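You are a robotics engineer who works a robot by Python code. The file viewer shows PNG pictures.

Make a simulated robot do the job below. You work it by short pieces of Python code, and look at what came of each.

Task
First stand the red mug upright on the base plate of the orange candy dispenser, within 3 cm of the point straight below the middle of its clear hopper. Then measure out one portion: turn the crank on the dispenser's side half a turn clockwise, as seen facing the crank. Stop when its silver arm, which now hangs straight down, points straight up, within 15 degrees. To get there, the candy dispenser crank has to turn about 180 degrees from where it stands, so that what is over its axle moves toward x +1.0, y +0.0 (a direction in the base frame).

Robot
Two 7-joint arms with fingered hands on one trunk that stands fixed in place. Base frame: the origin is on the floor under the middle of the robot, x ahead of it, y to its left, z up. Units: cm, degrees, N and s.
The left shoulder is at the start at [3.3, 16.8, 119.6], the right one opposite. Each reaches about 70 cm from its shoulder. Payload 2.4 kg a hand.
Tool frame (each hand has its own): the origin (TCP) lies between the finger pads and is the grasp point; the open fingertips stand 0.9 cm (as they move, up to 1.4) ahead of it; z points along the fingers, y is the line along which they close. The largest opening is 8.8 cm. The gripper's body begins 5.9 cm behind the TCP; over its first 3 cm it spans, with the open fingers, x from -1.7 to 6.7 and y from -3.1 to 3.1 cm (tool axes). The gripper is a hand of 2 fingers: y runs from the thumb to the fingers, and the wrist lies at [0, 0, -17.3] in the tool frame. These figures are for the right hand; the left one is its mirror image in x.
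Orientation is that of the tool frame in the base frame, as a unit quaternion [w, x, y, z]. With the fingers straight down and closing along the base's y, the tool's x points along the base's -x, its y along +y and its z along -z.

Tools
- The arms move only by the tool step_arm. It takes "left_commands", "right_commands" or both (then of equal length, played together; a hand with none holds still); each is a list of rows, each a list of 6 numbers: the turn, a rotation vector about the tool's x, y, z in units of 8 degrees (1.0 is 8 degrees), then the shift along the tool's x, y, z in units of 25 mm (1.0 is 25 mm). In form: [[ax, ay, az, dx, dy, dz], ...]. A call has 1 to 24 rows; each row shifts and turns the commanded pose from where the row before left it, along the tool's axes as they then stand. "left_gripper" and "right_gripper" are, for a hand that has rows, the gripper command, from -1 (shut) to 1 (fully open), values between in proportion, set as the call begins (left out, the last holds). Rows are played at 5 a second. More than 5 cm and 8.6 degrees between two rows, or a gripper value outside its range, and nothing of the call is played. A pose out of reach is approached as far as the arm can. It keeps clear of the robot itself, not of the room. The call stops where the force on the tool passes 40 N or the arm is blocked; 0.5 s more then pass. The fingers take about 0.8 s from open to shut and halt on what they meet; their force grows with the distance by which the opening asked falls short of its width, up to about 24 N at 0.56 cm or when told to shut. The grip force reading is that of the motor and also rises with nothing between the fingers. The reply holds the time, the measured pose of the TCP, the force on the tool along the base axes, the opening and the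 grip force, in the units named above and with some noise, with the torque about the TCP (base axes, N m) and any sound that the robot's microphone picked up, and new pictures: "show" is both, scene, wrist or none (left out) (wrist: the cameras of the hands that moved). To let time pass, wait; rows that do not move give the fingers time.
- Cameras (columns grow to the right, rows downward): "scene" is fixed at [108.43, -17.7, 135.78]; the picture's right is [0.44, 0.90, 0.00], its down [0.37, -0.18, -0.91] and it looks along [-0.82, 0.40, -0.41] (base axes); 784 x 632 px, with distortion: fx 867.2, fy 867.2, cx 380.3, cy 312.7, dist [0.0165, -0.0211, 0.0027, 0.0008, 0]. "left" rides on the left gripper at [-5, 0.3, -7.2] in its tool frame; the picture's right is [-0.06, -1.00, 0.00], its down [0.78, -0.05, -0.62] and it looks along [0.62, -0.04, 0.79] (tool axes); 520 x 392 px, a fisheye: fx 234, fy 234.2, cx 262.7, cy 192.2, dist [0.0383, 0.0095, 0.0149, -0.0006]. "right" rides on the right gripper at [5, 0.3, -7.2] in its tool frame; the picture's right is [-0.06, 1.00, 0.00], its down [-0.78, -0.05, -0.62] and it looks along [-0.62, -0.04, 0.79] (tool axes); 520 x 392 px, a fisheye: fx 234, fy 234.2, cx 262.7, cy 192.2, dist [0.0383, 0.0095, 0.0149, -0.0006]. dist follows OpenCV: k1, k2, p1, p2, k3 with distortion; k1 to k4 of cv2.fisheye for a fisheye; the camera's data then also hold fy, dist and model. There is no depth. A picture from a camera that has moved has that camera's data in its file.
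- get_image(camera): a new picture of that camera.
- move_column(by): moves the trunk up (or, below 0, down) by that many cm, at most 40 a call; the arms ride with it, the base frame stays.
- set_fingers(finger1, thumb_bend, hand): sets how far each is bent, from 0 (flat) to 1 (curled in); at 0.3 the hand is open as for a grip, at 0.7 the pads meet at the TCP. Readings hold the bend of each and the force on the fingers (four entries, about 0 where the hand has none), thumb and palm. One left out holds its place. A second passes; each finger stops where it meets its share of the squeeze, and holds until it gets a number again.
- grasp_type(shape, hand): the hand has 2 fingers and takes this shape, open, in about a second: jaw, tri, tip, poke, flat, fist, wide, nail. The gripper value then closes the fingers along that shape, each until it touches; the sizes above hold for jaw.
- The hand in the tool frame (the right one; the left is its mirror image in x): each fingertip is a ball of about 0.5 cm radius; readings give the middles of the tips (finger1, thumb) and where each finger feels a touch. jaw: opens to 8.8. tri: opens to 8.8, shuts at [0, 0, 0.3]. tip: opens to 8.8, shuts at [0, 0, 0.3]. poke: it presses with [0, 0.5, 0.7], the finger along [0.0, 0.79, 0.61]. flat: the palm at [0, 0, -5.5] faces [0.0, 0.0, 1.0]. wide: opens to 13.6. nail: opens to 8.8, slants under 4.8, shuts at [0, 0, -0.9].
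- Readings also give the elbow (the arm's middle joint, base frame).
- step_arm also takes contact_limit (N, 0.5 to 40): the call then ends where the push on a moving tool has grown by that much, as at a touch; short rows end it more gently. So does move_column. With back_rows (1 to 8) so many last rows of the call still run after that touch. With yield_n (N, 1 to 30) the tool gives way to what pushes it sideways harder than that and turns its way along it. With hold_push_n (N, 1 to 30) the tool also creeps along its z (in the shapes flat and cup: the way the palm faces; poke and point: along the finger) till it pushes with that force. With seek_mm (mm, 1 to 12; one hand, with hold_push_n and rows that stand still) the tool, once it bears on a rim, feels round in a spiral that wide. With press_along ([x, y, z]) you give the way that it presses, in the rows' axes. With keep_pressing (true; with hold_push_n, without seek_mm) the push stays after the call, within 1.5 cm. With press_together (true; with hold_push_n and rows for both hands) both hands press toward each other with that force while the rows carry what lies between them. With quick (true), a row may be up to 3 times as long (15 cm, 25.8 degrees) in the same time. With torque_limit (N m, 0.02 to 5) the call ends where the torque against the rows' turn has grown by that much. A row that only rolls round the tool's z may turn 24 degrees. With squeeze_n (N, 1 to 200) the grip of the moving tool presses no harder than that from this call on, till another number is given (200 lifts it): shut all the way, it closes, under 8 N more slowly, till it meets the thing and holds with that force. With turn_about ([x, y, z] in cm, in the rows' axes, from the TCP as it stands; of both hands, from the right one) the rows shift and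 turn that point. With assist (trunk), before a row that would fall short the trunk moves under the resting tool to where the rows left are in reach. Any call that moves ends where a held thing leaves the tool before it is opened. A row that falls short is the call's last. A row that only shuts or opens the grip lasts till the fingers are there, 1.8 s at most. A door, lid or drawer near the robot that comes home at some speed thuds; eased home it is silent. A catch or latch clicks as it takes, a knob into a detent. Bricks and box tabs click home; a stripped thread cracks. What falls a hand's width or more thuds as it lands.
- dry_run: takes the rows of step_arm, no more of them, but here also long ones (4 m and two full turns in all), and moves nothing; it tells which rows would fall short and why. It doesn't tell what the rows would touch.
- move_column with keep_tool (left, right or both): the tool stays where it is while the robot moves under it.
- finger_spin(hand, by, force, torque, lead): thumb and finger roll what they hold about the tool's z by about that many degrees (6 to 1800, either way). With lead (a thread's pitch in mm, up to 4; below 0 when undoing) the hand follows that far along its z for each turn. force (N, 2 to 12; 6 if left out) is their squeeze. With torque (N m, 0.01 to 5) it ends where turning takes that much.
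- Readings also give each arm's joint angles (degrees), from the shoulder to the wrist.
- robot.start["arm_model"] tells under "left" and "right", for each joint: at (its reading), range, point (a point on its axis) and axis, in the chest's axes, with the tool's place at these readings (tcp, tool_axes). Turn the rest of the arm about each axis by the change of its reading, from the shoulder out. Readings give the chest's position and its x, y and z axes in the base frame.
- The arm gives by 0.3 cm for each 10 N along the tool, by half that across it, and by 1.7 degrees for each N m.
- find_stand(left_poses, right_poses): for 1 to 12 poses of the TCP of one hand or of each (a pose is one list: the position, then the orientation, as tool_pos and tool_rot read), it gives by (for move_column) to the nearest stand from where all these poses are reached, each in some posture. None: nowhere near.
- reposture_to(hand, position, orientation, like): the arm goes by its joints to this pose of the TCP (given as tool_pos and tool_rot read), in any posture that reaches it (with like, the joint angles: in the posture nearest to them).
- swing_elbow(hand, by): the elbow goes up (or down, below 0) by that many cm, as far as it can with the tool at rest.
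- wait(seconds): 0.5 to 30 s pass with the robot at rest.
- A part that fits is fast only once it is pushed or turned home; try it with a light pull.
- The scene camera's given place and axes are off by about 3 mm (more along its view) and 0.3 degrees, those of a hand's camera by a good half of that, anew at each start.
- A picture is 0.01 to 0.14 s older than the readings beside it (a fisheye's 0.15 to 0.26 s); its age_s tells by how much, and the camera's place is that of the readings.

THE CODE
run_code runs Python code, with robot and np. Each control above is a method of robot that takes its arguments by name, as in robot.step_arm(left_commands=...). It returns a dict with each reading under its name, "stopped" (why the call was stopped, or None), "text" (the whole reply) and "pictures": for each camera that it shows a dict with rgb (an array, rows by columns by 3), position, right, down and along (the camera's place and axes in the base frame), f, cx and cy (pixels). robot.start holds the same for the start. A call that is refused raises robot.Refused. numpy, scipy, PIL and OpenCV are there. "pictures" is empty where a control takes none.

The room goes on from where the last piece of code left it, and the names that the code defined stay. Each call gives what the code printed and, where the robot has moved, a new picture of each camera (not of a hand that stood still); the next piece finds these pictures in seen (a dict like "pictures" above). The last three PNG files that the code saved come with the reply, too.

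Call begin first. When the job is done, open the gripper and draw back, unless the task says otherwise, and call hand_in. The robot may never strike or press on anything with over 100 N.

Request:
begin()

```text
The code runs in /workdir/runs/start0.
time: 0.0
left_tool_pos: [30.21, 24.26, 121.37]
left_tool_rot: [-0.001, 0.001, 1.0, -0.001]
left_contact_force: [-0.4, -0.4, -0.6]
left_wrist_torque: [0.0, 0.0, -0.02]
left_grip_width: 8.8
left_grasp_force: 0.1
left_shape: jaw
left_bend: [0.3, 0.3]
left_finger forces: [0.0, 0.0, 0.1, 0.0, 0.0, 0.1]
left_fingertips: [[0.02, 4.82, 0.3], [-0.03, -5.0, 0.27]]
left_joint angles: [125.2, 65.7, -85.4, 112.1, -63.1, 115.3, -36.9]
left_elbow: [14.77, 40.17, 127.06]
right_tool_pos: [35.78, -0.55, 115.65]
right_tool_rot: [0.001, 0.0, 1.0, 0.0]
right_contact_force: [0.0, -0.4, 0.0]
right_wrist_torque: [0.02, -0.01, -0.02]
right_grip_width: 8.79
right_grasp_force: 0.1
right_shape: jaw
right_bend: [0.3, 0.3]
right_finger forces: [0.0, 0.1, 0.0, 0.0, 0.1, 0.0]
right_fingertips: [[0.0, 4.93, 0.42], [0.04, -4.89, 0.31]]
right_joint angles: [96.1, 17.6, -64.9, 98.0, 96.8, -115.2, -7.4]
right_elbow: [29.93, -22.66, 122.03]
trunk travel left (down, up): [-42.5, 42.5]
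chest position: [1.79, 0.11, 119.58]
chest axes: [[0.9984, -0.0005, -0.0567], [0.0004, 1.0, -0.0011], [0.0567, 0.0011, 0.9984]]
at 0 s; pictures: scene, right, left
```

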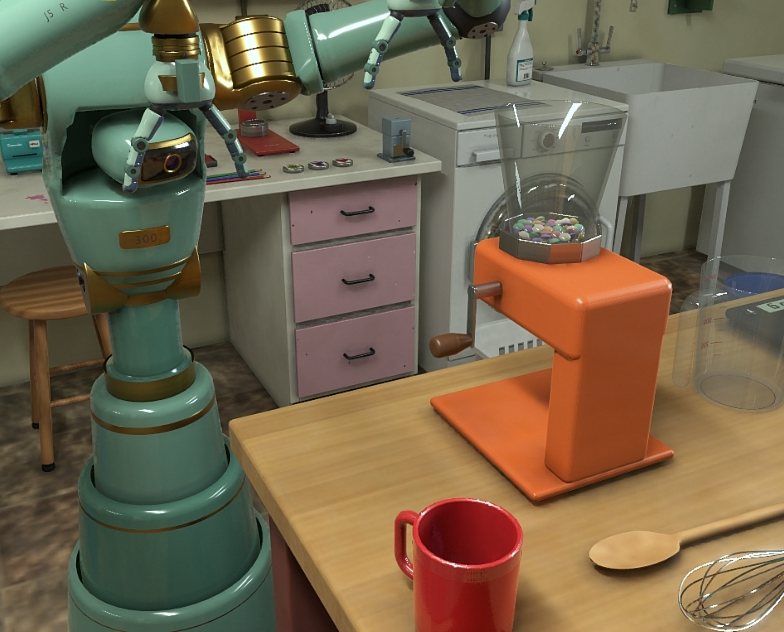

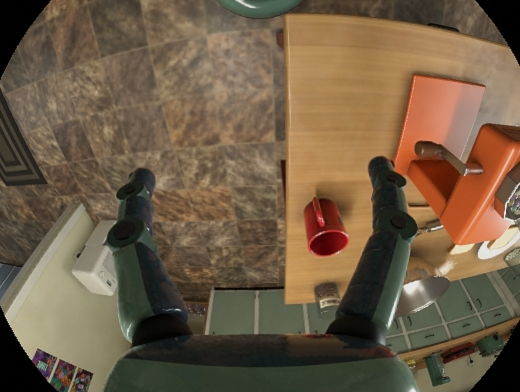

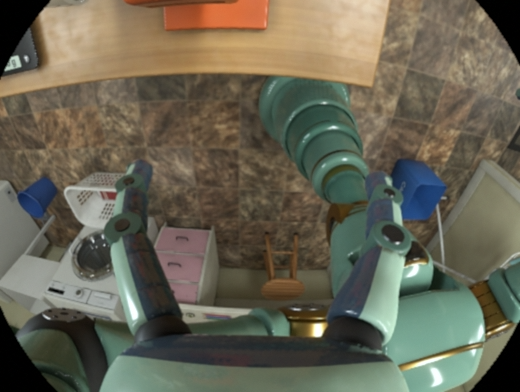

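```python
import numpy as np, cv2, json
from PIL import Image
s=robot.start
for k,v in s.items():
    if k=='pictures':
        for c,p in v.items():
            print(c,{a:(b if a!='rgb' else b.shape) for a,b in p.items()})
    elif k!='text': print(k,v)
import os; print(os.getcwd(), os.listdir('.'))
im=s['pictures']['scene']['rgb']
Image.fromarray(im[60:540,390:784]).resize((394*3,480*3),Image.LANCZOS).save('a.png')
im=s['pictures']['right']['rgb']
Image.fromarray(im[0:320,260:520]).resize((260*4,320*4),Image.LANCZOS).save('b.png')
```

```text
stopped None
time 0.0
left_tool_pos [30.21, 24.26, 121.37]
left_tool_rot [-0.001, 0.001, 1.0, -0.001]
left_contact_force [-0.4, -0.4, -0.6]
left_wrist_torque [0.0, 0.0, -0.02]
left_grip_width 8.8
left_grasp_force 0.1
left_shape jaw
left_bend [0.3, 0.3]
left_finger forces [0.0, 0.0, 0.1, 0.0, 0.0, 0.1]
left_fingertips [[0.02, 4.82, 0.3], [-0.03, -5.0, 0.27]]
left_joint angles [125.2, 65.7, -85.4, 112.1, -63.1, 115.3, -36.9]
left_elbow [14.77, 40.17, 127.06]
right_tool_pos [35.78, -0.55, 115.65]
right_tool_rot [0.001, 0.0, 1.0, 0.0]
right_contact_force [0.0, -0.4, 0.0]
right_wrist_torque [0.02, -0.01, -0.02]
right_grip_width 8.79
right_grasp_force 0.1
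right_shape jaw
right_bend [0.3, 0.3]
right_finger forces [0.0, 0.1, 0.0, 0.0, 0.1, 0.0]
right_fingertips [[0.0, 4.93, 0.42], [0.04, -4.89, 0.31]]
right_joint angles [96.1, 17.6, -64.9, 98.0, 96.8, -115.2, -7.4]
right_elbow [29.93, -22.66, 122.03]
trunk travel left (down, up) [-42.5, 42.5]
chest position [1.79, 0.11, 119.58]
chest axes [[0.9984, -0.0005, -0.0567], [0.0004, 1.0, -0.0011], [0.0567, 0.0011, 0.9984]]
scene {'position': array([108.43, -17.7 , 135.78]), 'right': array([0.4354, 0.9003, 0.    ]), 'down': array([ 0.3718, -0.1798, -0.9107]), 'along': array([-0.8199,  0.3965, -0.413 ]), 'f': 867.2, 'cx': 380.3, 'cy': 312.7, 'fy': 867.2, 'dist': array([ 0.0165, -0.0211,  0.0027,  0.0008,  0.    ]), 'model': 'radial', 'age_s': 0.042, 'rgb': (632, 784, 3)}
right {'position': array([ 30.76,  -0.16, 122.66]), 'right': array([ 0.0618,  0.9981, -0.0018]), 'down': array([ 0.7855, -0.0476,  0.617 ]), 'along': array([ 0.6158, -0.0396, -0.7869]), 'f': 234.0, 'cx': 262.7, 'cy': 192.2, 'fy': 234.2, 'dist': array([ 0.0383,  0.0095,  0.0149, -0.0006]), 'model': 'fisheye', 'age_s': 0.165, 'rgb': (392, 520, 3)}
left {'position': array([ 35.35,  24.49, 128.57]), 'right': array([ 0.0609, -0.9981,  0.0027]), 'down': array([-0.7835, -0.0461,  0.6197]), 'along': array([-0.6184, -0.0399, -0.7848]), 'f': 234.0, 'cx': 262.7, 'cy': 192.2, 'fy': 234.2, 'dist': array([ 0.0383,  0.0095,  0.0149, -0.0006]), 'model': 'fisheye', 'age_s': 0.179, 'rgb': (392, 520, 3)}
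arm_model {'left': {'at': [125.23, 65.67, -85.43, 112.1, -63.11, 115.26, -36.92], 'range': [[-66.0, 170.0], [-23.0, 147.0], [-147.0, 147.0], [2.0, 144.0], [-164.0, 164.0], [-115.0, 115.0], [-172.0, 172.0]], 'point': [[1.6, 10.24, 0.04], [1.6, 16.65, 0.04], [4.32, 24.04, 1.99], [12.58, 40.15, 8.15], [18.28, 36.26, 13.02], [27.05, 23.98, 20.78], [27.38, 23.99, 15.29]], 'axis': [[0.0001, -1.0, -0.0011], [-0.5795, -0.0009, 0.815], [-0.3357, -0.9109, -0.2398], [0.6369, -0.032, -0.7703], [-0.5168, 0.7238, -0.4573], [0.7983, 0.6003, 0.0479], [-0.0591, -0.0011, 0.9982]], 'slides': [False, False, False, False, False, False, False], 'tcp': [28.08, 24.0, 3.51], 'tool_axes': [[-0.9983, 0.0006, -0.0591], [0.0005, 1.0, 0.0011], [0.0591, 0.0011, -0.9982]]}, 'right': {'at': [96.05, 17.56, -64.94, 98.02, 96.79, -115.23, -7.45], 'range': [[-66.0, 170.0], [-23.0, 147.0], [-147.0, 147.0], [2.0, 144.0], [-164.0, 164.0], [-115.0, 115.0], [-172.0, 172.0]], 'point': [[1.6, -10.51, 0.01], [1.6, -16.92, 0.01], [9.29, -19.36, 0.84], [27.85, -22.7, 4.04], [31.24, -16.03, 7.95], [32.79, -0.81, 15.3], [33.12, -0.81, 9.81]], 'axis': [[0.0001, -1.0, -0.0011], [0.1088, 0.0011, -0.9941], [0.9478, -0.3017, 0.1033], [-0.2255, -0.4048, 0.8862], [0.0912, 0.8968, 0.4329], [0.9898, -0.1293, 0.0594], [0.0599, 0.0004, -0.9982]], 'slides': [False, False, False, False, False, False, False], 'tcp': [33.83, -0.8, -1.98], 'tool_axes': [[-0.9982, -0.0003, -0.0599], [-0.0003, 1.0, 0.0004], [0.0599, 0.0004, -0.9982]]}}
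/workdir/runs/start0 ['now.json', '.link', '.new', '.mark', '.shown', 'printed.txt', 'pics']
at 0 s; pictures: a.png, b.png
```

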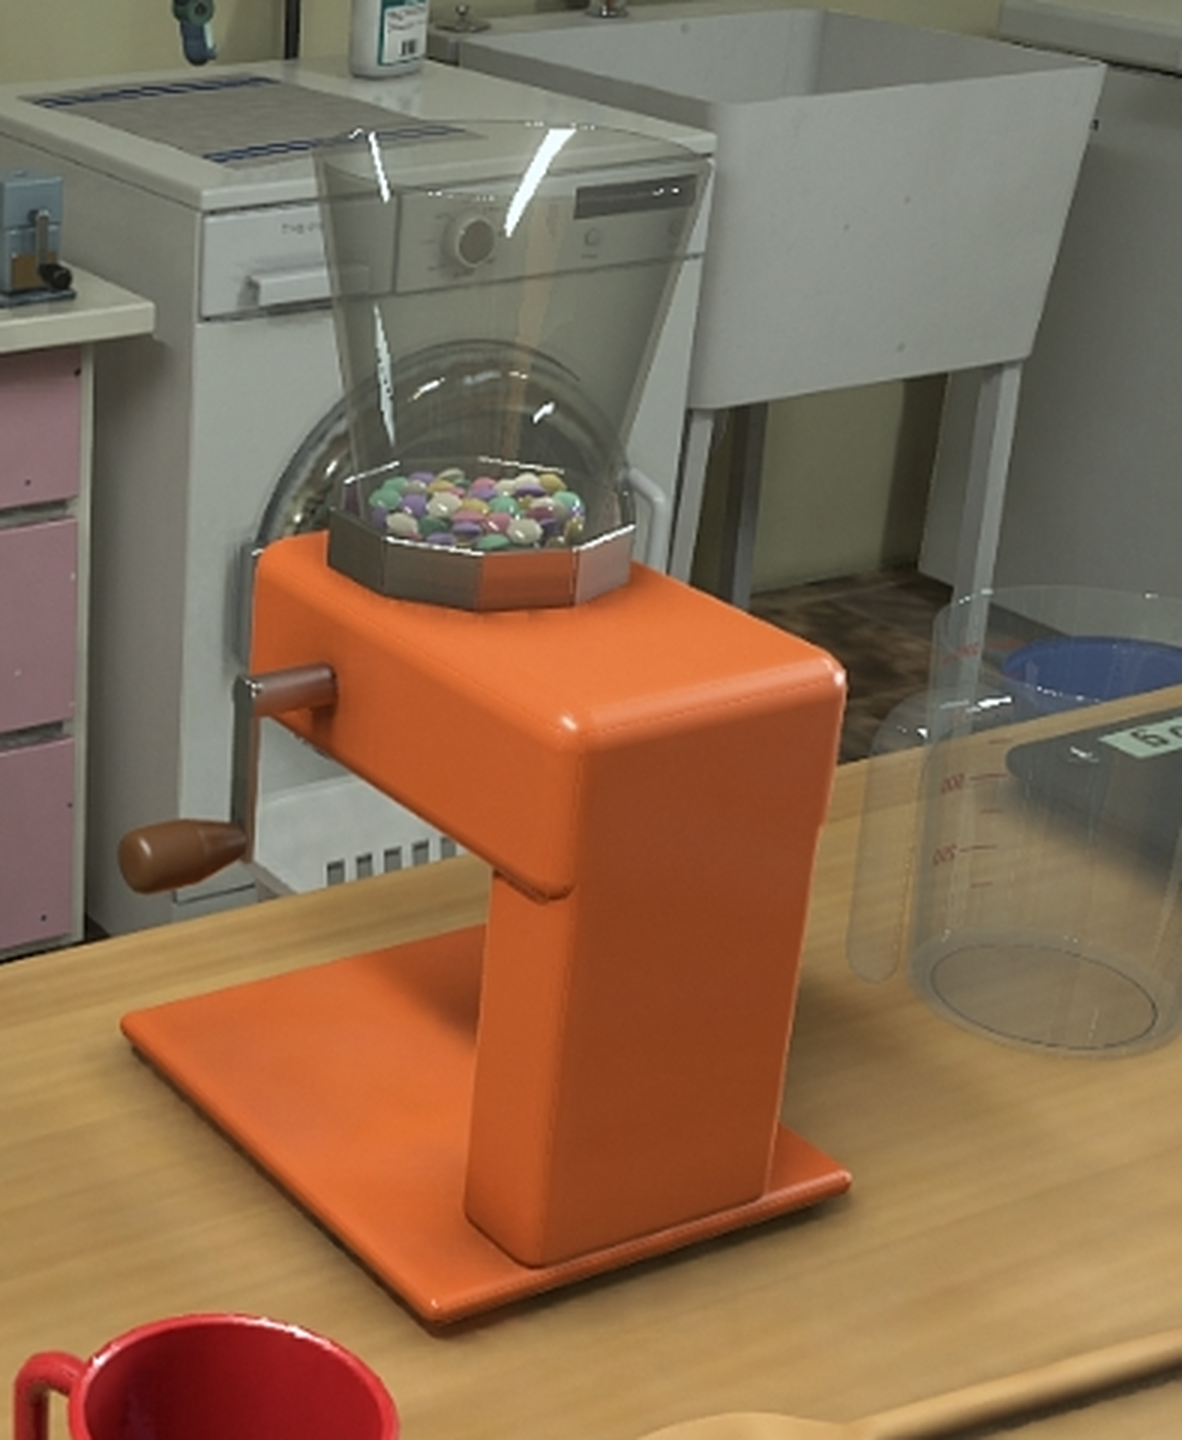

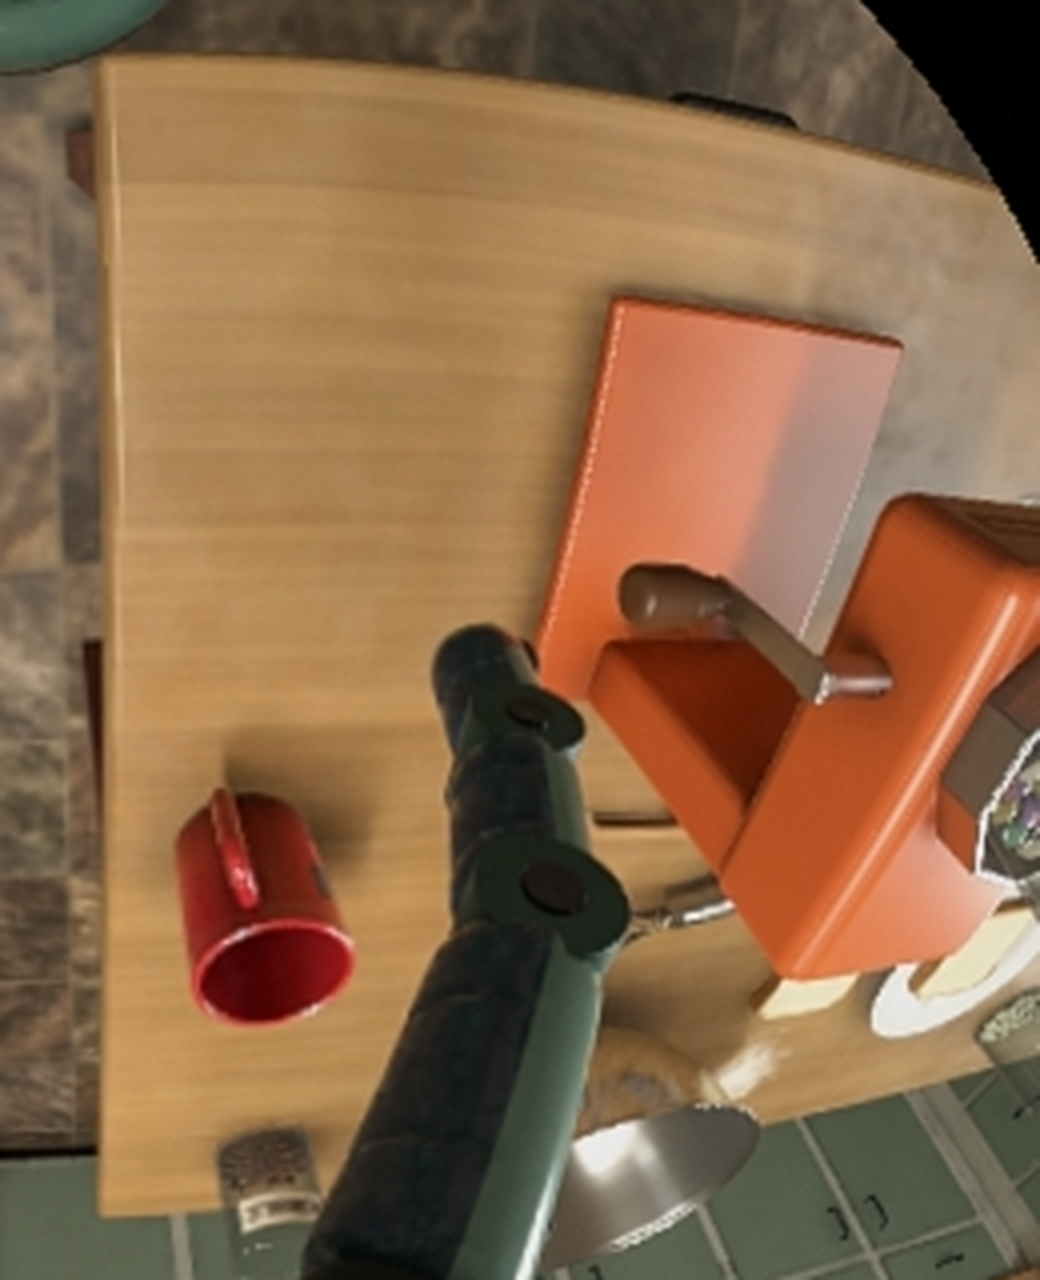

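```python
from scipy.spatial.transform import Rotation as Rot
np.set_printoptions(precision=2,suppress=True)
def Kmat(p): return np.array([[p['f'],0,p['cx']],[0,p.get('fy',p['f']),p['cy']],[0,0,1.]])
def Rc(p): return np.array([p['right'],p['down'],p['along']])
def ray(p,u,v):
    pt=np.array([[[u,v]]],float)
    if p['model']=='fisheye':
        x=(u-p['cx'])/p['f']; y=(v-p['cy'])/p['fy']; td=np.hypot(x,y); k=p['dist']; t=td
        for i in range(30):
            f=t*(1+k[0]*t**2+k[1]*t**4+k[2]*t**6+k[3]*t**8)-td
            d=1+3*k[0]*t**2+5*k[1]*t**4+7*k[2]*t**6+9*k[3]*t**8
            t-=f/d
        d=np.array([np.sin(t)*x/max(td,1e-9),np.sin(t)*y/max(td,1e-9),np.cos(t)])
    else:
        n=cv2.undistortPoints(pt,Kmat(p),np.array(p['dist']))[0,0]; d=np.array([n[0],n[1],1])
    d=Rc(p).T@d
    return np.array(p['position'],float),d/np.linalg.norm(d)
def proj(p,P):
    P=np.atleast_2d(np.array(P,float)); c=(P-p['position'])@Rc(p).T
    if p['model']=='fisheye':
        r=np.hypot(c[:,0],c[:,1]); t=np.arctan2(r,c[:,2]); k=p['dist']
        td=t*(1+k[0]*t**2+k[1]*t**4+k[2]*t**6+k[3]*t**8)
        return np.stack([p['cx']+p['f']*td*c[:,0]/np.maximum(r,1e-9),p['cy']+p['fy']*td*c[:,1]/np.maximum(r,1e-9)],1)
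    return cv2.projectPoints(c,np.zeros(3),np.zeros(3),Kmat(p),np.array(p['dist']))[0][:,0]
def tri(*obs):
    A=np.zeros((3,3));b=np.zeros(3);rs=[]
    for p,u,v in obs:
        o,d=ray(p,u,v); M=np.eye(3)-np.outer(d,d); A+=M;b+=M@o;rs.append((o,d))
    X=np.linalg.solve(A,b)
    return X,np.array([np.linalg.norm(np.cross(X-o,d)) for o,d in rs])
def onpl(p,u,v,val,ax=2):
    o,d=ray(p,u,v); return o+d*(val-o[ax])/d[ax]
def crop(p,x0,y0,x1,y1,sc,name,pts=None):
    im=Image.fromarray(p['rgb'][y0:y1,x0:x1]).resize(((x1-x0)*sc,(y1-y0)*sc),Image.BICUBIC)
    im=np.array(im)
    if pts is not None:
        for u,v in proj(p,pts):
            cv2.circle(im,(int(round((u-x0+.5)*sc-.5)),int(round((v-y0+.5)*sc-.5))),2,(0,255,255),-1)
    Image.fromarray(im).save(name)
S0=s['pictures']['scene'];R0=s['pictures']['right'];L0=s['pictures']['left']
a=lambda x,y:(S0,390+(x+.5)/3-.5,60+(y+.5)/3-.5)
b=lambda x,y:(R0,260+(x+.5)/4-.5,(y+.5)/4-.5)
print('plate near right',tri(a(122,1020),b(614,298)))
print('knob end',tri(a(135,860),b(632,595)))
print('axle end',tri(a(242,690),b(820,685)))
print('axle root',tri(a(330,685),b(888,678)))
print('table corner',tri((S0,230,421),b(102,58)))
print('head far top',tri(a(575,735),b(795,970)))
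print('mug rim c',tri((S0,468,533),b(273,972)))
print('column foot', tri(a(467,1215),b(592,695)))
```

```text
plate near right (array([35.97, 23.42, 87.53]), array([0.05, 0.05]))
knob end (array([43.72, 19.31, 98.45]), array([0.08, 0.08]))
axle end (array([ 43.73,  23.14, 103.77]), array([0.07, 0.07]))
axle root (array([ 43.72,  26.52, 103.4 ]), array([0.15, 0.15]))
table corner (array([28.09,  3.02, 85.95]), array([0.07, 0.07]))
head far top (array([ 54.97,  27.19, 105.86]), array([0., 0.]))
mug rim c (array([65.29, 10.12, 95.02]), array([0.13, 0.13]))
column foot (array([53.87, 25.86, 89.4 ]), array([0.08, 0.08]))
at 0 s; pictures: none, as the robot has not moved
```

```python
for n,(x,y) in dict(pl_near_right=(122,1020),pl_far_right=(433,1312),pl_far_left=(851,1180)).items():
    print(n,onpl(*a(x,y),87.4))
print('pl near left',onpl(*b(903,345),87.4))
print('head top near right',tri(a(262,548),b(1030,578)))
print('head bot near right', onpl(*b(897,497),26.5,1))
print('head far bottom', tri(a(560,893),b(730,875)))
for n,(x,y) in dict(ringL=(329,540),ringR=(633,545),hopL=(312,150),hopR=(714,160)).items():
    print(n,onpl(*a(x,y),43.7,0),onpl(*a(x,y),31,1))
print('ring c',onpl(*a(482,508),43.7,0),'hop c',onpl(*a(512,160),43.7,0))
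crop(S0,370,470,560,632,6,'a.png')
crop(R0,290,180,370,270,12,'b.png')
crop(L0,100,0,300,80,6,'c.png')
def q2R(q): return Rot.from_quat([q[1],q[2],q[3],q[0]]).as_matrix()
def R2q(R):
    q=Rot.from_matrix(R).as_quat(); return [float(q[3]),float(q[0]),float(q[1]),float(q[2])]
def Rh(az,pitch,hand='right',camup=True):
    az,pitch=np.radians([az,pitch])
    z=np.array([np.cos(az)*np.cos(pitch),np.sin(az)*np.cos(pitch),-np.sin(pitch)])
    up=np.array([np.cos(az)*np.sin(pitch),np.sin(az)*np.sin(pitch),np.cos(pitch)])
    x=up if (hand=='right')==camup else -up
    return np.stack([x,np.cross(z,x),z],1)
def P(p,R): return [float(v) for v in p]+R2q(R)
for hand in ('right','left'):
  for cu in (True,False):
    for az in (0,20,40):
        for nm,p in (('pick',[65,10,91]),('place',[43.7,31,92.5])):
            try:
                r=robot.find_stand(**{hand+'_poses':[P(p,Rh(az,10,hand,cu))]})
                print(hand,cu,az,nm,r['text'])
            except Exception as e: print(e)
```

```text
pl_near_right [35.74 23.6  87.4 ]
pl_far_right [55.39 23.63 87.4 ]
pl_far_left [55.38 40.29 87.4 ]
pl near left [36.11 40.35 87.4 ]
head top near right (array([ 38.62,  26.86, 106.29]), array([0.04, 0.04]))
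head bot near right [ 38.61  26.5  101.16]
head far bottom (array([ 54.97,  27.22, 100.79]), array([0.02, 0.02]))
ringL [ 43.7   26.07 108.28] [ 36.41  31.   105.18]
ringR [ 43.7   38.26 106.22] [ 52.1   31.   110.06]
hopL [ 43.7   24.66 120.58] [ 34.   31.  118.3]
hopR [ 43.7   39.81 118.95] [ 53.62  31.   121.53]
ring c [ 43.7   31.89 108.47] hop c [ 43.7   31.9  119.65]
right True 0 pick by: -30.0
right True 0 place by: None
right True 20 pick by: -30.0
right True 20 place by: None
right True 40 pick by: -30.0
right True 40 place by: -40.0
right False 0 pick by: -30.0
right False 0 place by: None
right False 20 pick by: -30.0
right False 20 place by: None
right False 40 pick by: -30.0
right False 40 place by: -10.0
left True 0 pick by: -30.0
left True 0 place by: 0.0
left True 20 pick by: -30.0
left True 20 place by: 0.0
left True 40 pick by: -30.0
left True 40 place by: 0.0
left False 0 pick by: -30.0
left False 0 place by: 0.0
left False 20 pick by: -30.0
left False 20 place by: 0.0
left False 40 pick by: -30.0
left False 40 place by: 0.0
at 0 s; pictures: scene, a.png, b.png, c.png
```

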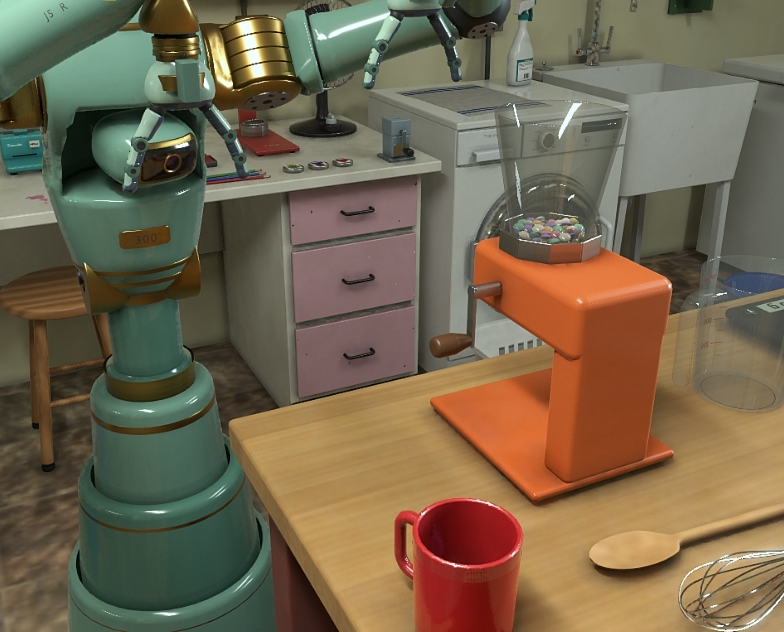

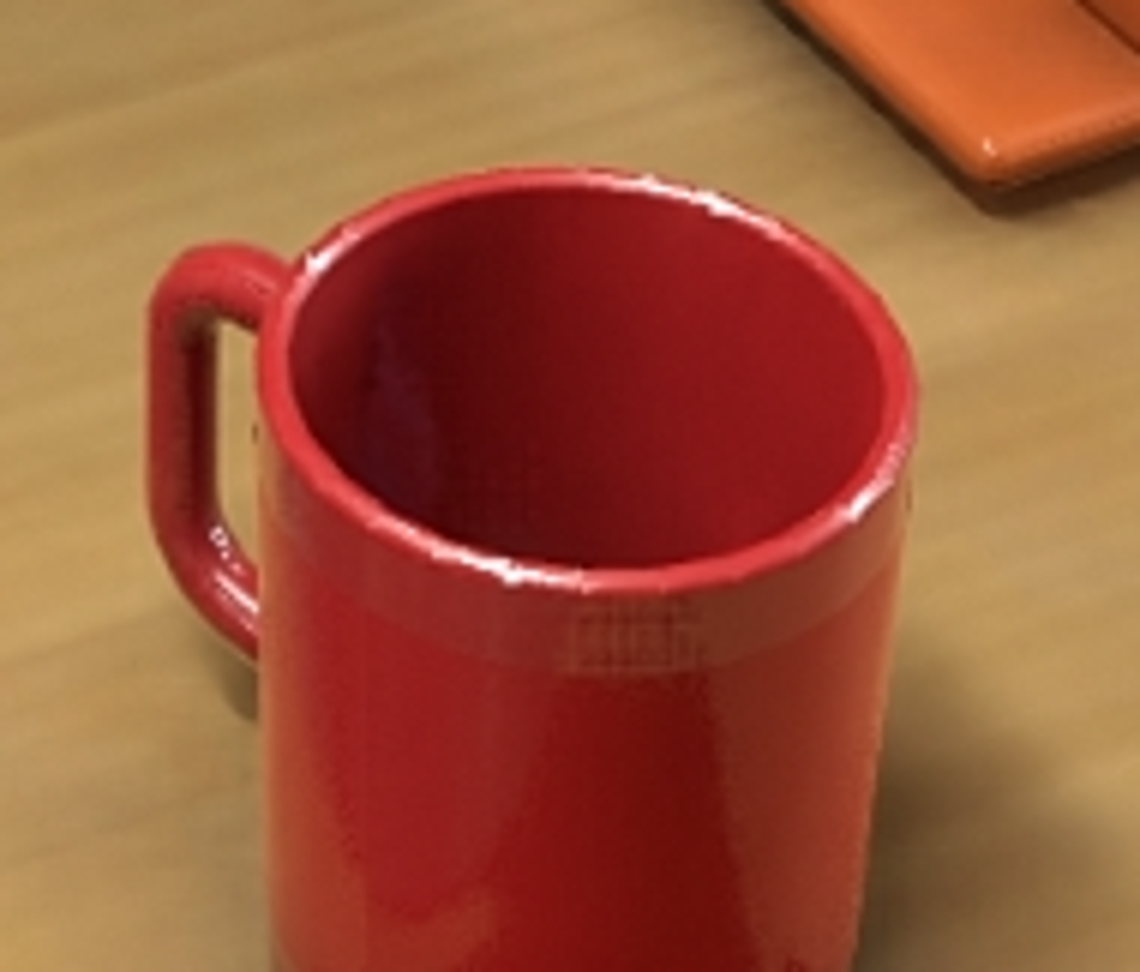

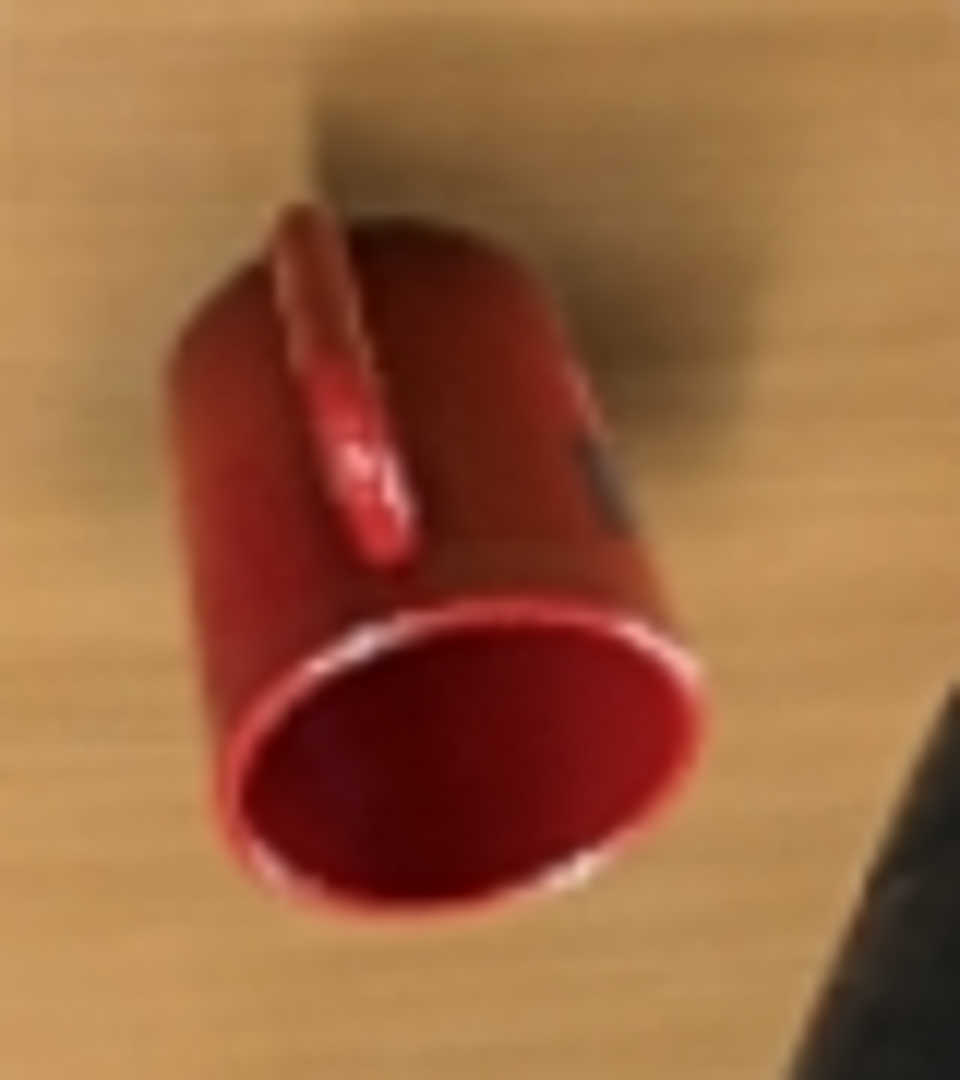

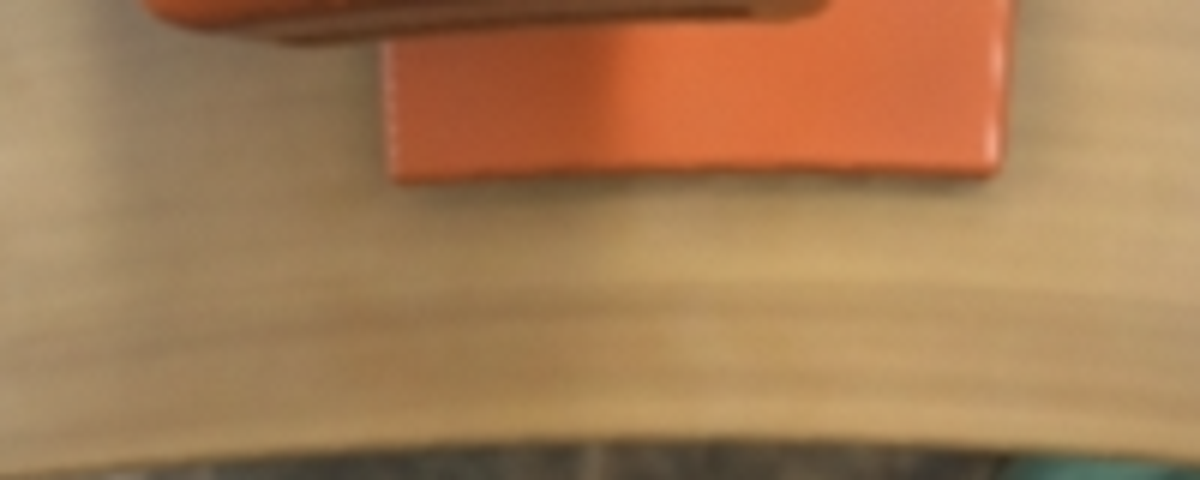

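```python
from scipy.optimize import least_squares
a2=lambda x,y:(S0,370+(x+.5)/6-.5,470+(y+.5)/6-.5)
b2=lambda x,y:(R0,290+(x+.5)/12-.5,180+(y+.5)/12-.5)
obs=[a2(258,350),a2(330,232),a2(450,178),a2(570,165),a2(720,192),a2(850,275),a2(917,400),a2(870,515),a2(760,578),a2(610,597),a2(450,565),a2(310,470)]
obs+=[b2(218,810),b2(260,700),b2(370,625),b2(520,595),b2(650,620),b2(708,715),b2(650,830),b2(520,905),b2(380,925),b2(260,885)]
def fitcirc(obs,x0):
    def f(x): return [np.linalg.norm(onpl(*o,x[2])[:2]-x[:2])-x[3] for o in obs]
    r=least_squares(f,x0); return r.x,r.fun
print(fitcirc(obs,[65,10,95,3.4]))
print('handle top corner',tri(a2(195,280),b2(360,460)))
print('handle bot corner',tri(a2(185,540),b2(305,225)))
print('handle root top',tri(a2(290,310),b2(390,550)))
for xy in [(170,360),(260,260),(400,218),(530,270)]: print(onpl(*b2(*xy),86))
# other things
print('spoon',onpl(S0,590,553,86.5),onpl(S0,680,540,86.5),'whisk',onpl(S0,680,600,88))
print('table far corner',onpl(*b(100,1215),86), 'jar',onpl(*b(265,1135),86))
```

```text
(array([65.26, 10.11, 95.25,  4.01]), array([-0.11, -0.06,  0.01,  0.07,  0.09, -0.04,  0.02,  0.07,  0.06,
        0.  , -0.09, -0.19,  0.02,  0.09,  0.11,  0.03,  0.01, -0.15,
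       -0.14, -0.01,  0.1 ,  0.08]))
handle top corner (array([59.76,  7.87, 93.61]), array([0.16, 0.16]))
handle bot corner (array([59.23,  7.92, 88.9 ]), array([0.04, 0.04]))
handle root top (array([61.29,  8.43, 94.02]), array([0.15, 0.15]))
[64.67  6.45 86.  ]
[62.43  7.92 86.  ]
[61.64 10.33 86.  ]
[63.   12.84 86.  ]
spoon [62.98 24.13 86.5 ] [64.98 32.27 86.5 ] whisk [71.7  25.66 88.  ]
table far corner [110.1    2.68  86.  ] jar [97.22 15.68 86.  ]
at 0 s; pictures: none, as the robot has not moved
```

```python
last=dict(s)
def upd(r):
    global last
    last.update({k:v for k,v in r.items() if k!='pictures'}); return r
def pose(h): return np.array(last[h+'_tool_pos'],float),q2R(last[h+'_tool_rot'])
def rows_to(p0,R0_,p1,R1,sp=2.0,dg=6.0,n=None):
    rv=Rot.from_matrix(R0_.T@R1).as_rotvec(); p1=np.array(p1,float)
    if n is None: n=int(max(1,np.ceil(np.linalg.norm(p1-p0)/sp),np.ceil(np.degrees(np.linalg.norm(rv))/dg)))
    rows=[];R=R0_.copy()
    for i in range(n):
        d=R.T@((p1-p0)/n)
        rows.append([float(v) for v in np.r_[np.degrees(rv/n)/8,d/2.5]])
        R=R@Rot.from_rotvec(rv/n).as_matrix()
    return rows
def path_rows(h,wps,sp=2.0,dg=6.0):
    p,R=pose(h);rows=[]
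    for p1,R1 in wps:
        R1=R if R1 is None else R1
        rows+=rows_to(p,R,p1,R1,sp,dg); p,R=np.array(p1,float),R1
    return rows
def dry(h,wps,sp=4.5,dg=8.0):
    rows=path_rows(h,wps,sp,dg)
    if len(rows)>24: rows=path_rows(h,wps,sp*len(rows)/20,dg*len(rows)/20)
    r=robot.dry_run(**{h+'_commands':rows}); print(len(rows),'rows:',r['text']); return r
def st(h):
    p,R=pose(h); z=R[:,2]
    print(h,'pos',p,'az %.1f pitch %.1f'%(np.degrees(np.arctan2(z[1],z[0])),np.degrees(-np.arcsin(z[2]))),'x',R[:,0],'F',last[h+'_contact_force'],'T',last[h+'_wrist_torque'],'w',last[h+'_grip_width'],'gf',last[h+'_grasp_force'],'elb',last[h+'_elbow'],'q',last[h+'_joint angles'],'chest',last['chest position'],'t',last['time'])
def go(h,wps,sp=2.0,dg=6.0,**kw):
    rows=path_rows(h,wps,sp,dg)
    for i in range(0,len(rows),24):
        r=upd(robot.step_arm(**{h+'_commands':rows[i:i+24]},**kw))
        if r['stopped']: print('STOPPED',r['stopped']); print(r['text']); break
    st(h); return r
for hand in ('right','left'):
  for cu in (True,False):
    for pt in (10,25,45):
      out=[]
      for x in (50,55,60,64.5):
        r=robot.find_stand(**{hand+'_poses':[P([x,10,93],Rh(21,pt,hand,cu))]}); out.append(r['text'])
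      print(hand,cu,pt,out)
```

```text
right True 10 ['by: -10.0', 'by: -20.0', 'by: -30.0', 'by: -30.0']
right True 25 ['by: -10.0', 'by: -20.0', 'by: -20.0', 'by: -30.0']
right True 45 ['by: -10.0', 'by: -20.0', 'by: -20.0', 'by: None']
right False 10 ['by: -10.0', 'by: -20.0', 'by: -30.0', 'by: -30.0']
right False 25 ['by: -10.0', 'by: -20.0', 'by: -20.0', 'by: -30.0']
right False 45 ['by: -10.0', 'by: -20.0', 'by: -20.0', 'by: None']
left True 10 ['by: 0.0', 'by: -10.0', 'by: -20.0', 'by: -30.0']
left True 25 ['by: 0.0', 'by: -10.0', 'by: -20.0', 'by: -30.0']
left True 45 ['by: 0.0', 'by: -10.0', 'by: -20.0', 'by: -20.0']
left False 10 ['by: 0.0', 'by: -10.0', 'by: -20.0', 'by: -30.0']
left False 25 ['by: 0.0', 'by: -10.0', 'by: -20.0', 'by: -30.0']
left False 45 ['by: 0.0', 'by: -10.0', 'by: -20.0', 'by: -20.0']
at 0 s; pictures: scene
```

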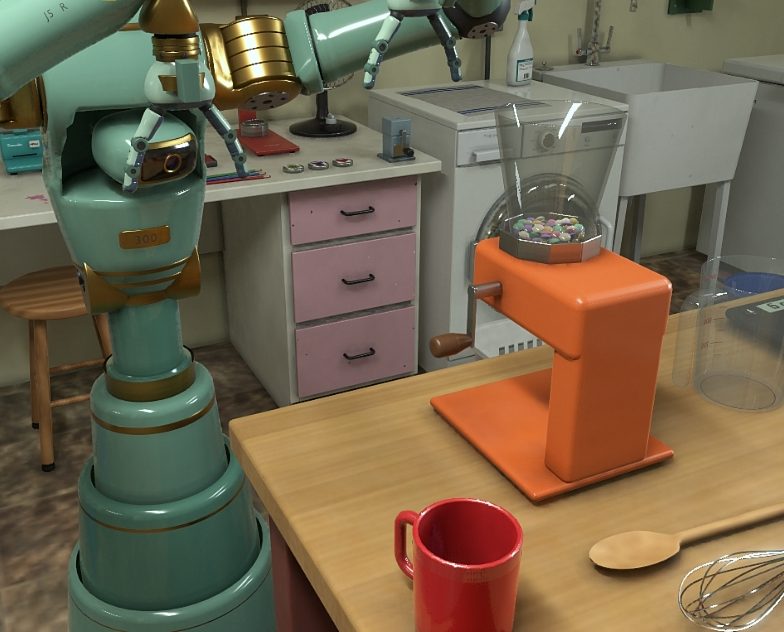

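```python
dry('left',[([26,30,119],Rh(0,70,'left')),([28,32,98],Rh(0,10,'left'))])
dry('right',[([40,-8,112],Rh(20,45,'right',False)),([46,-2,105],Rh(25,20,'right',False))])
```

```text
11 rows: left hand would fall short: row 5, 6, 7, 8, 9, 10, 11 (row 5: joint 4 at its end (1 is at the shoulder); short by 0.6 cm and 2.0 degrees; another posture of the arm reaches the last pose; with assist the robot looks for a place from which the rows are in reach)
left fingertips at the last pose, as now bent (base frame): [[28.3, 36.8, 98.0], [28.4, 26.9, 98.0]]
11 rows: every row is in reach
right fingertips at the last pose, as now bent (base frame): [[44.1, 2.5, 104.8], [48.2, -6.4, 104.9]]
at 0 s; pictures: scene
```

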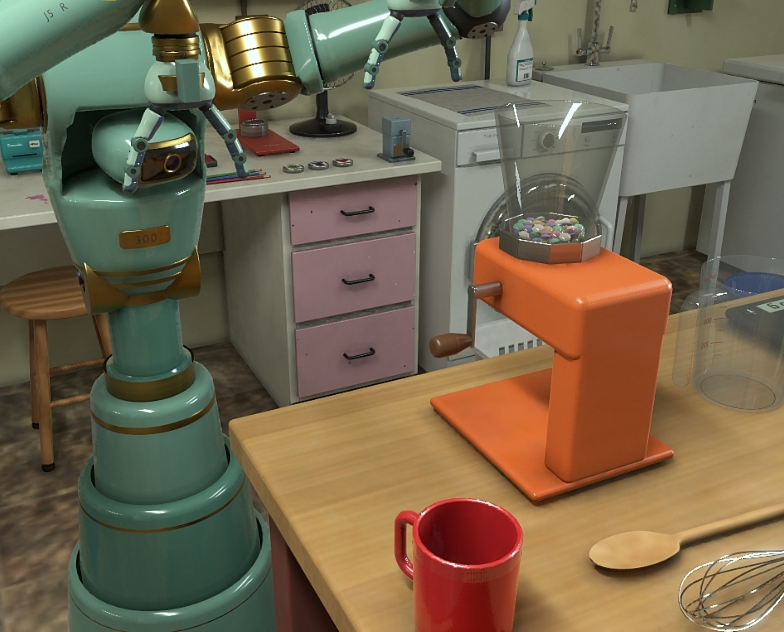

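```python
AM=s['arm_model']
def fk(h,q,cp=None,ca=None):
    m=AM[h]; cp=np.array(last['chest position']) if cp is None else np.array(cp); C=np.array(last['chest axes']).T if ca is None else ca
    R=np.eye(3);t=np.zeros(3);pts=[]
    for i in range(7):
        ax=np.array(m['axis'][i]);ax=ax/np.linalg.norm(ax);pt=np.array(m['point'][i])
        pts.append(R@pt+t)
        Ri=Rot.from_rotvec(ax*np.radians(q[i]-m['at'][i])).as_matrix()
        t=R@(pt-Ri@pt)+t; R=R@Ri
    tcp=R@np.array(m['tcp'])+t; Rt=R@np.array(m['tool_axes']).T
    return cp+C@tcp,C@Rt,np.array([cp+C@p for p in pts])
for h in('left','right'):
    print(fk(h,last[h+'_joint angles']))
dry('left',[([28,32,105],Rh(0,80,'left')),([29,32,95],Rh(0,40,'left')),([30,32,93],Rh(0,5,'left'))])
```

```text
(array([ 30.02,  24.12, 121.46]), array([[-1.,  0.,  0.],
       [ 0.,  1., -0.],
       [-0., -0., -1.]]), array([[  3.39,  10.35, 119.52],
       [  3.4 ,  16.76, 119.51],
       [  6.22,  24.15, 121.29],
       [ 14.82,  40.27, 126.95],
       [ 20.79,  36.39, 131.49],
       [ 29.98,  24.12, 138.76],
       [ 30.  ,  24.12, 133.26]]))
(array([ 35.47,  -0.72, 115.73]), array([[-1.,  0.,  0.],
       [ 0.,  1.,  0.],
       [-0.,  0., -1.]]), array([[  3.38, -10.4 , 119.51],
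       [  3.38, -16.81, 119.52],
       [ 11.1 , -19.26, 119.92],
       [ 29.81, -22.62, 122.08],
       [ 33.42, -15.95, 125.8 ],
       [ 35.4 ,  -0.73, 133.04],
       [ 35.42,  -0.73, 127.54]]))
15 rows: left hand would fall short: row 11, 12, 13, 14, 15 (row 11: joint 3, 5 at its end (1 is at the shoulder); short by 0.3 cm and 4.0 degrees; another posture of the arm reaches the last pose; with assist the robot looks for a place from which the rows are in reach)
left fingertips at the last pose, as now bent (base frame): [[30.4, 36.8, 93.1], [30.4, 26.9, 93.0]]
at 0 s; pictures: scene
```

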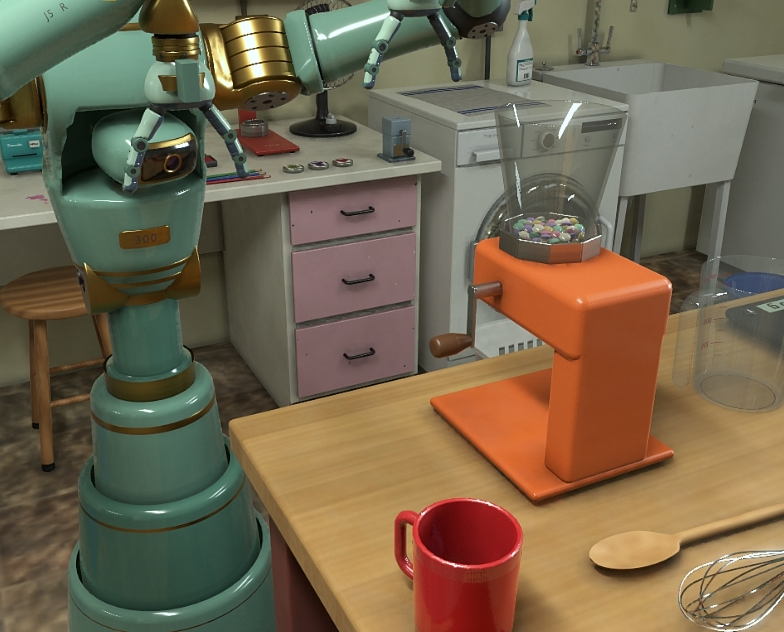

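```python
def ik(h,p,R,q0,cp=None,w=0.02,ca=None):
    lo,hi=np.array(AM[h]['range']).T
    q0=np.clip(q0,lo+.1,hi-.1)
    def f(q):
        t,Rt,_=fk(h,q,cp,ca)
        return np.r_[t-p,np.degrees(Rot.from_matrix(Rt@R.T).as_rotvec())*0.3,(q-q0)*w*0.05]
    r=least_squares(f,q0,bounds=(lo,hi),max_nfev=80)
    return r.x,np.linalg.norm(r.fun[:6])
def iks(h,p,R,cp=None,n=14,seed=0):
    lo,hi=np.array(AM[h]['range']).T; rng=np.random.default_rng(seed);out=[]
    for i in range(n):
        q,e=ik(h,np.array(p,float),R,lo+(hi-lo)*rng.uniform(.15,.85,7),cp)
        if e<0.2: out.append((min((q-lo).min(),(hi-q).min()),q,fk(h,q,cp)[2][3]))
    out.sort(key=lambda x:-x[0])
    for m,q,e in out[:8]: print('  margin %.0f'%m,np.round(q),'elbow',e)
    return out
for cu in (True,False):
    print(cu); o=iks('left',[24,46,98],Rh(-35,0 if cu else 20,'left',cu))
crop(S0,100,0,280,210,6,'a.png')
crop(S0,340,0,520,110,6,'b.png')
```

```text
True
  margin 28 [-23.  38.  54.  73. 133. -87.  -2.] elbow [ -3.92  35.12 100.87]
  margin 27 [  52.   96. -118.   73. -133.  -88.  -60.] elbow [  2.35  43.9  118.73]
  margin 27 [  47.   95. -114.   73.   48.   88.  119.] elbow [  2.56  43.91 118.81]
  margin 24 [  10.   95.  -81.   73. -127.  -91.  -63.] elbow [  3.86  43.93 119.23]
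  margin 24 [   9.   95.  -81.   73. -127.  -91.  -63.] elbow [  3.87  43.93 119.23]
  margin 17 [-48.  55.  37.  73.  -9.  75. 155.] elbow [ -6.13  39.86 108.84]
  margin 2 [   3.   27.   76.   73.  -80.  111. -170.] elbow [ 4.1  31.51 96.71]
  margin 1 [   1.   28.   74.   73.  -78.  109. -171.] elbow [ 3.4  31.68 96.81]
False
  margin 40 [  48.  107. -102.   84.   28.   64.  -49.] elbow [ -0.75  43.41 122.83]
  margin 38 [  58.  108. -109.   84.   23.   62.  -46.] elbow [ -1.83  43.31 122.07]
  margin 33 [  69.  109. -114.   84.   17.   61.  -42.] elbow [ -2.94  43.14 121.13]
  margin 33 [-30.  41.  58.  84. -62.  82.  10.] elbow [ -5.68  36.3  102.96]
  margin 20 [-16.  35.  64.  84. -76.  95.  15.] elbow [-2.27 34.27 99.52]
  margin 18 [ 126.  127. -129.   84.  -36.   66.   -5.] elbow [ -7.9   39.58 110.02]
  margin 17 [-49.  51.  52.  84. -40.  69.  -2.] elbow [ -7.81  39.04 108.73]
  margin 15 [-11.  33.  67.  84. -81. 100.  16.] elbow [-0.65 33.57 98.55]
at 0 s; pictures: a.png, b.png
```

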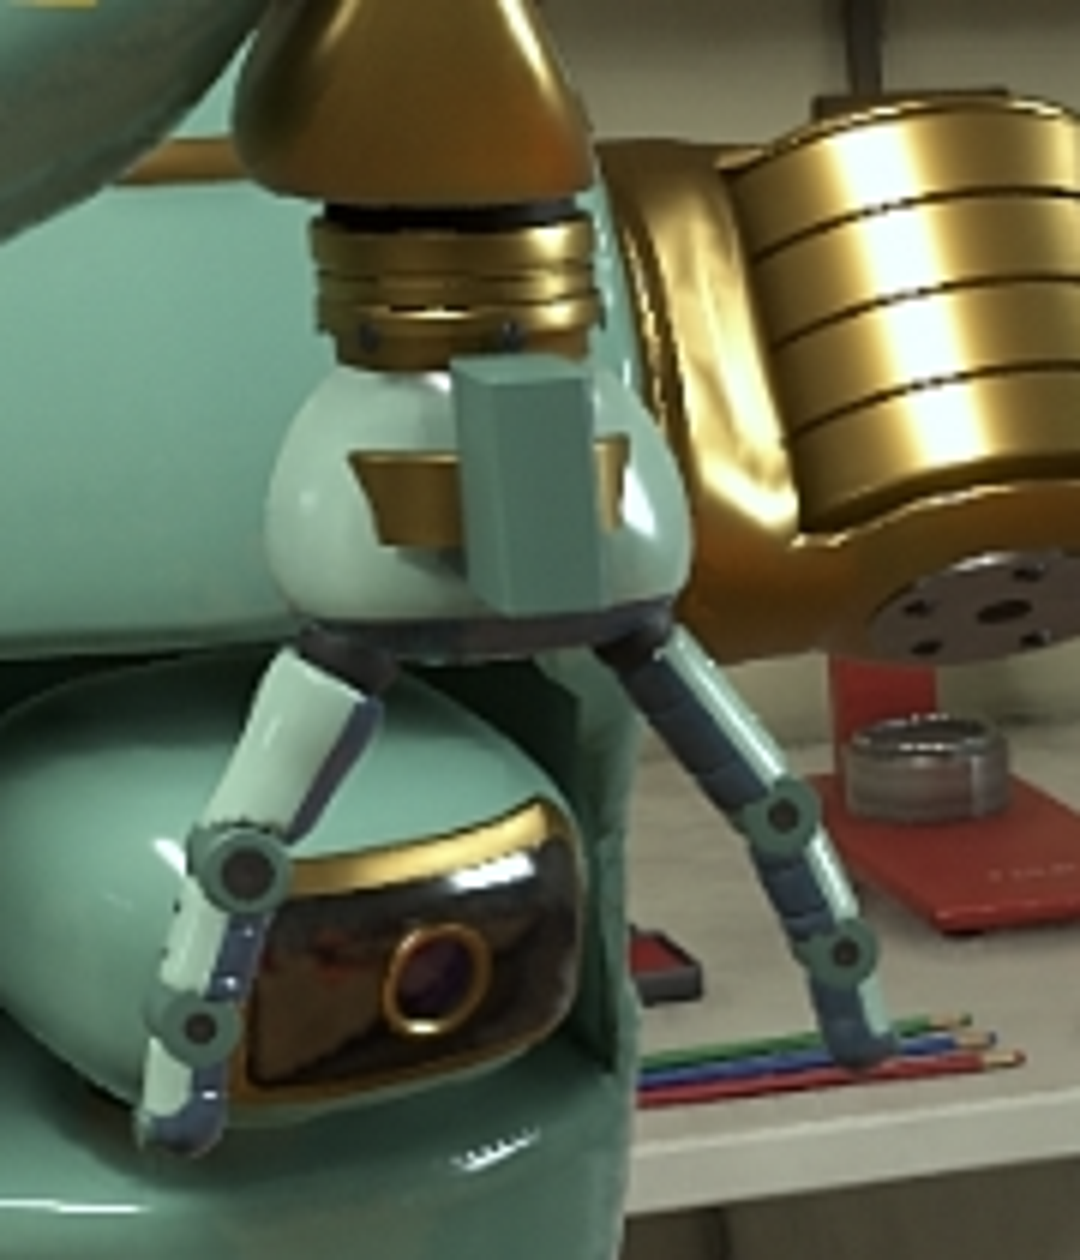

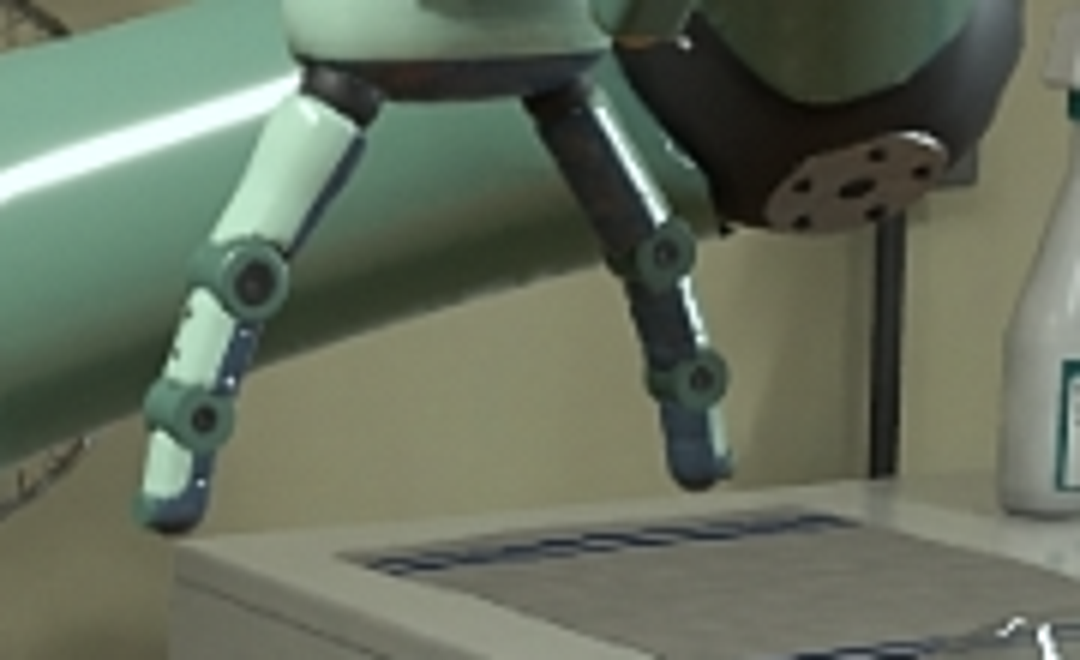

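```python
p,R=pose('right')
pts=[p+R@np.array(v) for v in ([0,4.9,.3],[0,-5,.3],[0,0,-5.9],[0,0,-9.1],[0,0,-17.3],[5,.3,-7.2],[-5,.3,-7.2],[-1.7,0,-7.2])]
print(proj(S0,pts))
crop(S0,100,0,280,210,6,'a.png',pts)
p,R=pose('left')
pts=[p+R@np.array(v) for v in ([0,4.9,.3],[0,-5,.3],[0,0,-5.9],[5,.3,-7.2],[-5,.3,-7.2])]
print(proj(S0,pts))
```

```text
[[247.27 173.09]
 [133.89 186.8 ]
 [186.   107.25]
 [182.37  67.84]
 [172.42 -40.16]
 [173.65  82.01]
 [204.35 101.35]
 [189.78  94.77]]
[[459.8   77.53]
 [372.31  84.63]
 [418.81  15.91]
 [398.54  -2.25]
 [447.55   5.95]]
at 0 s; pictures: a.png
```

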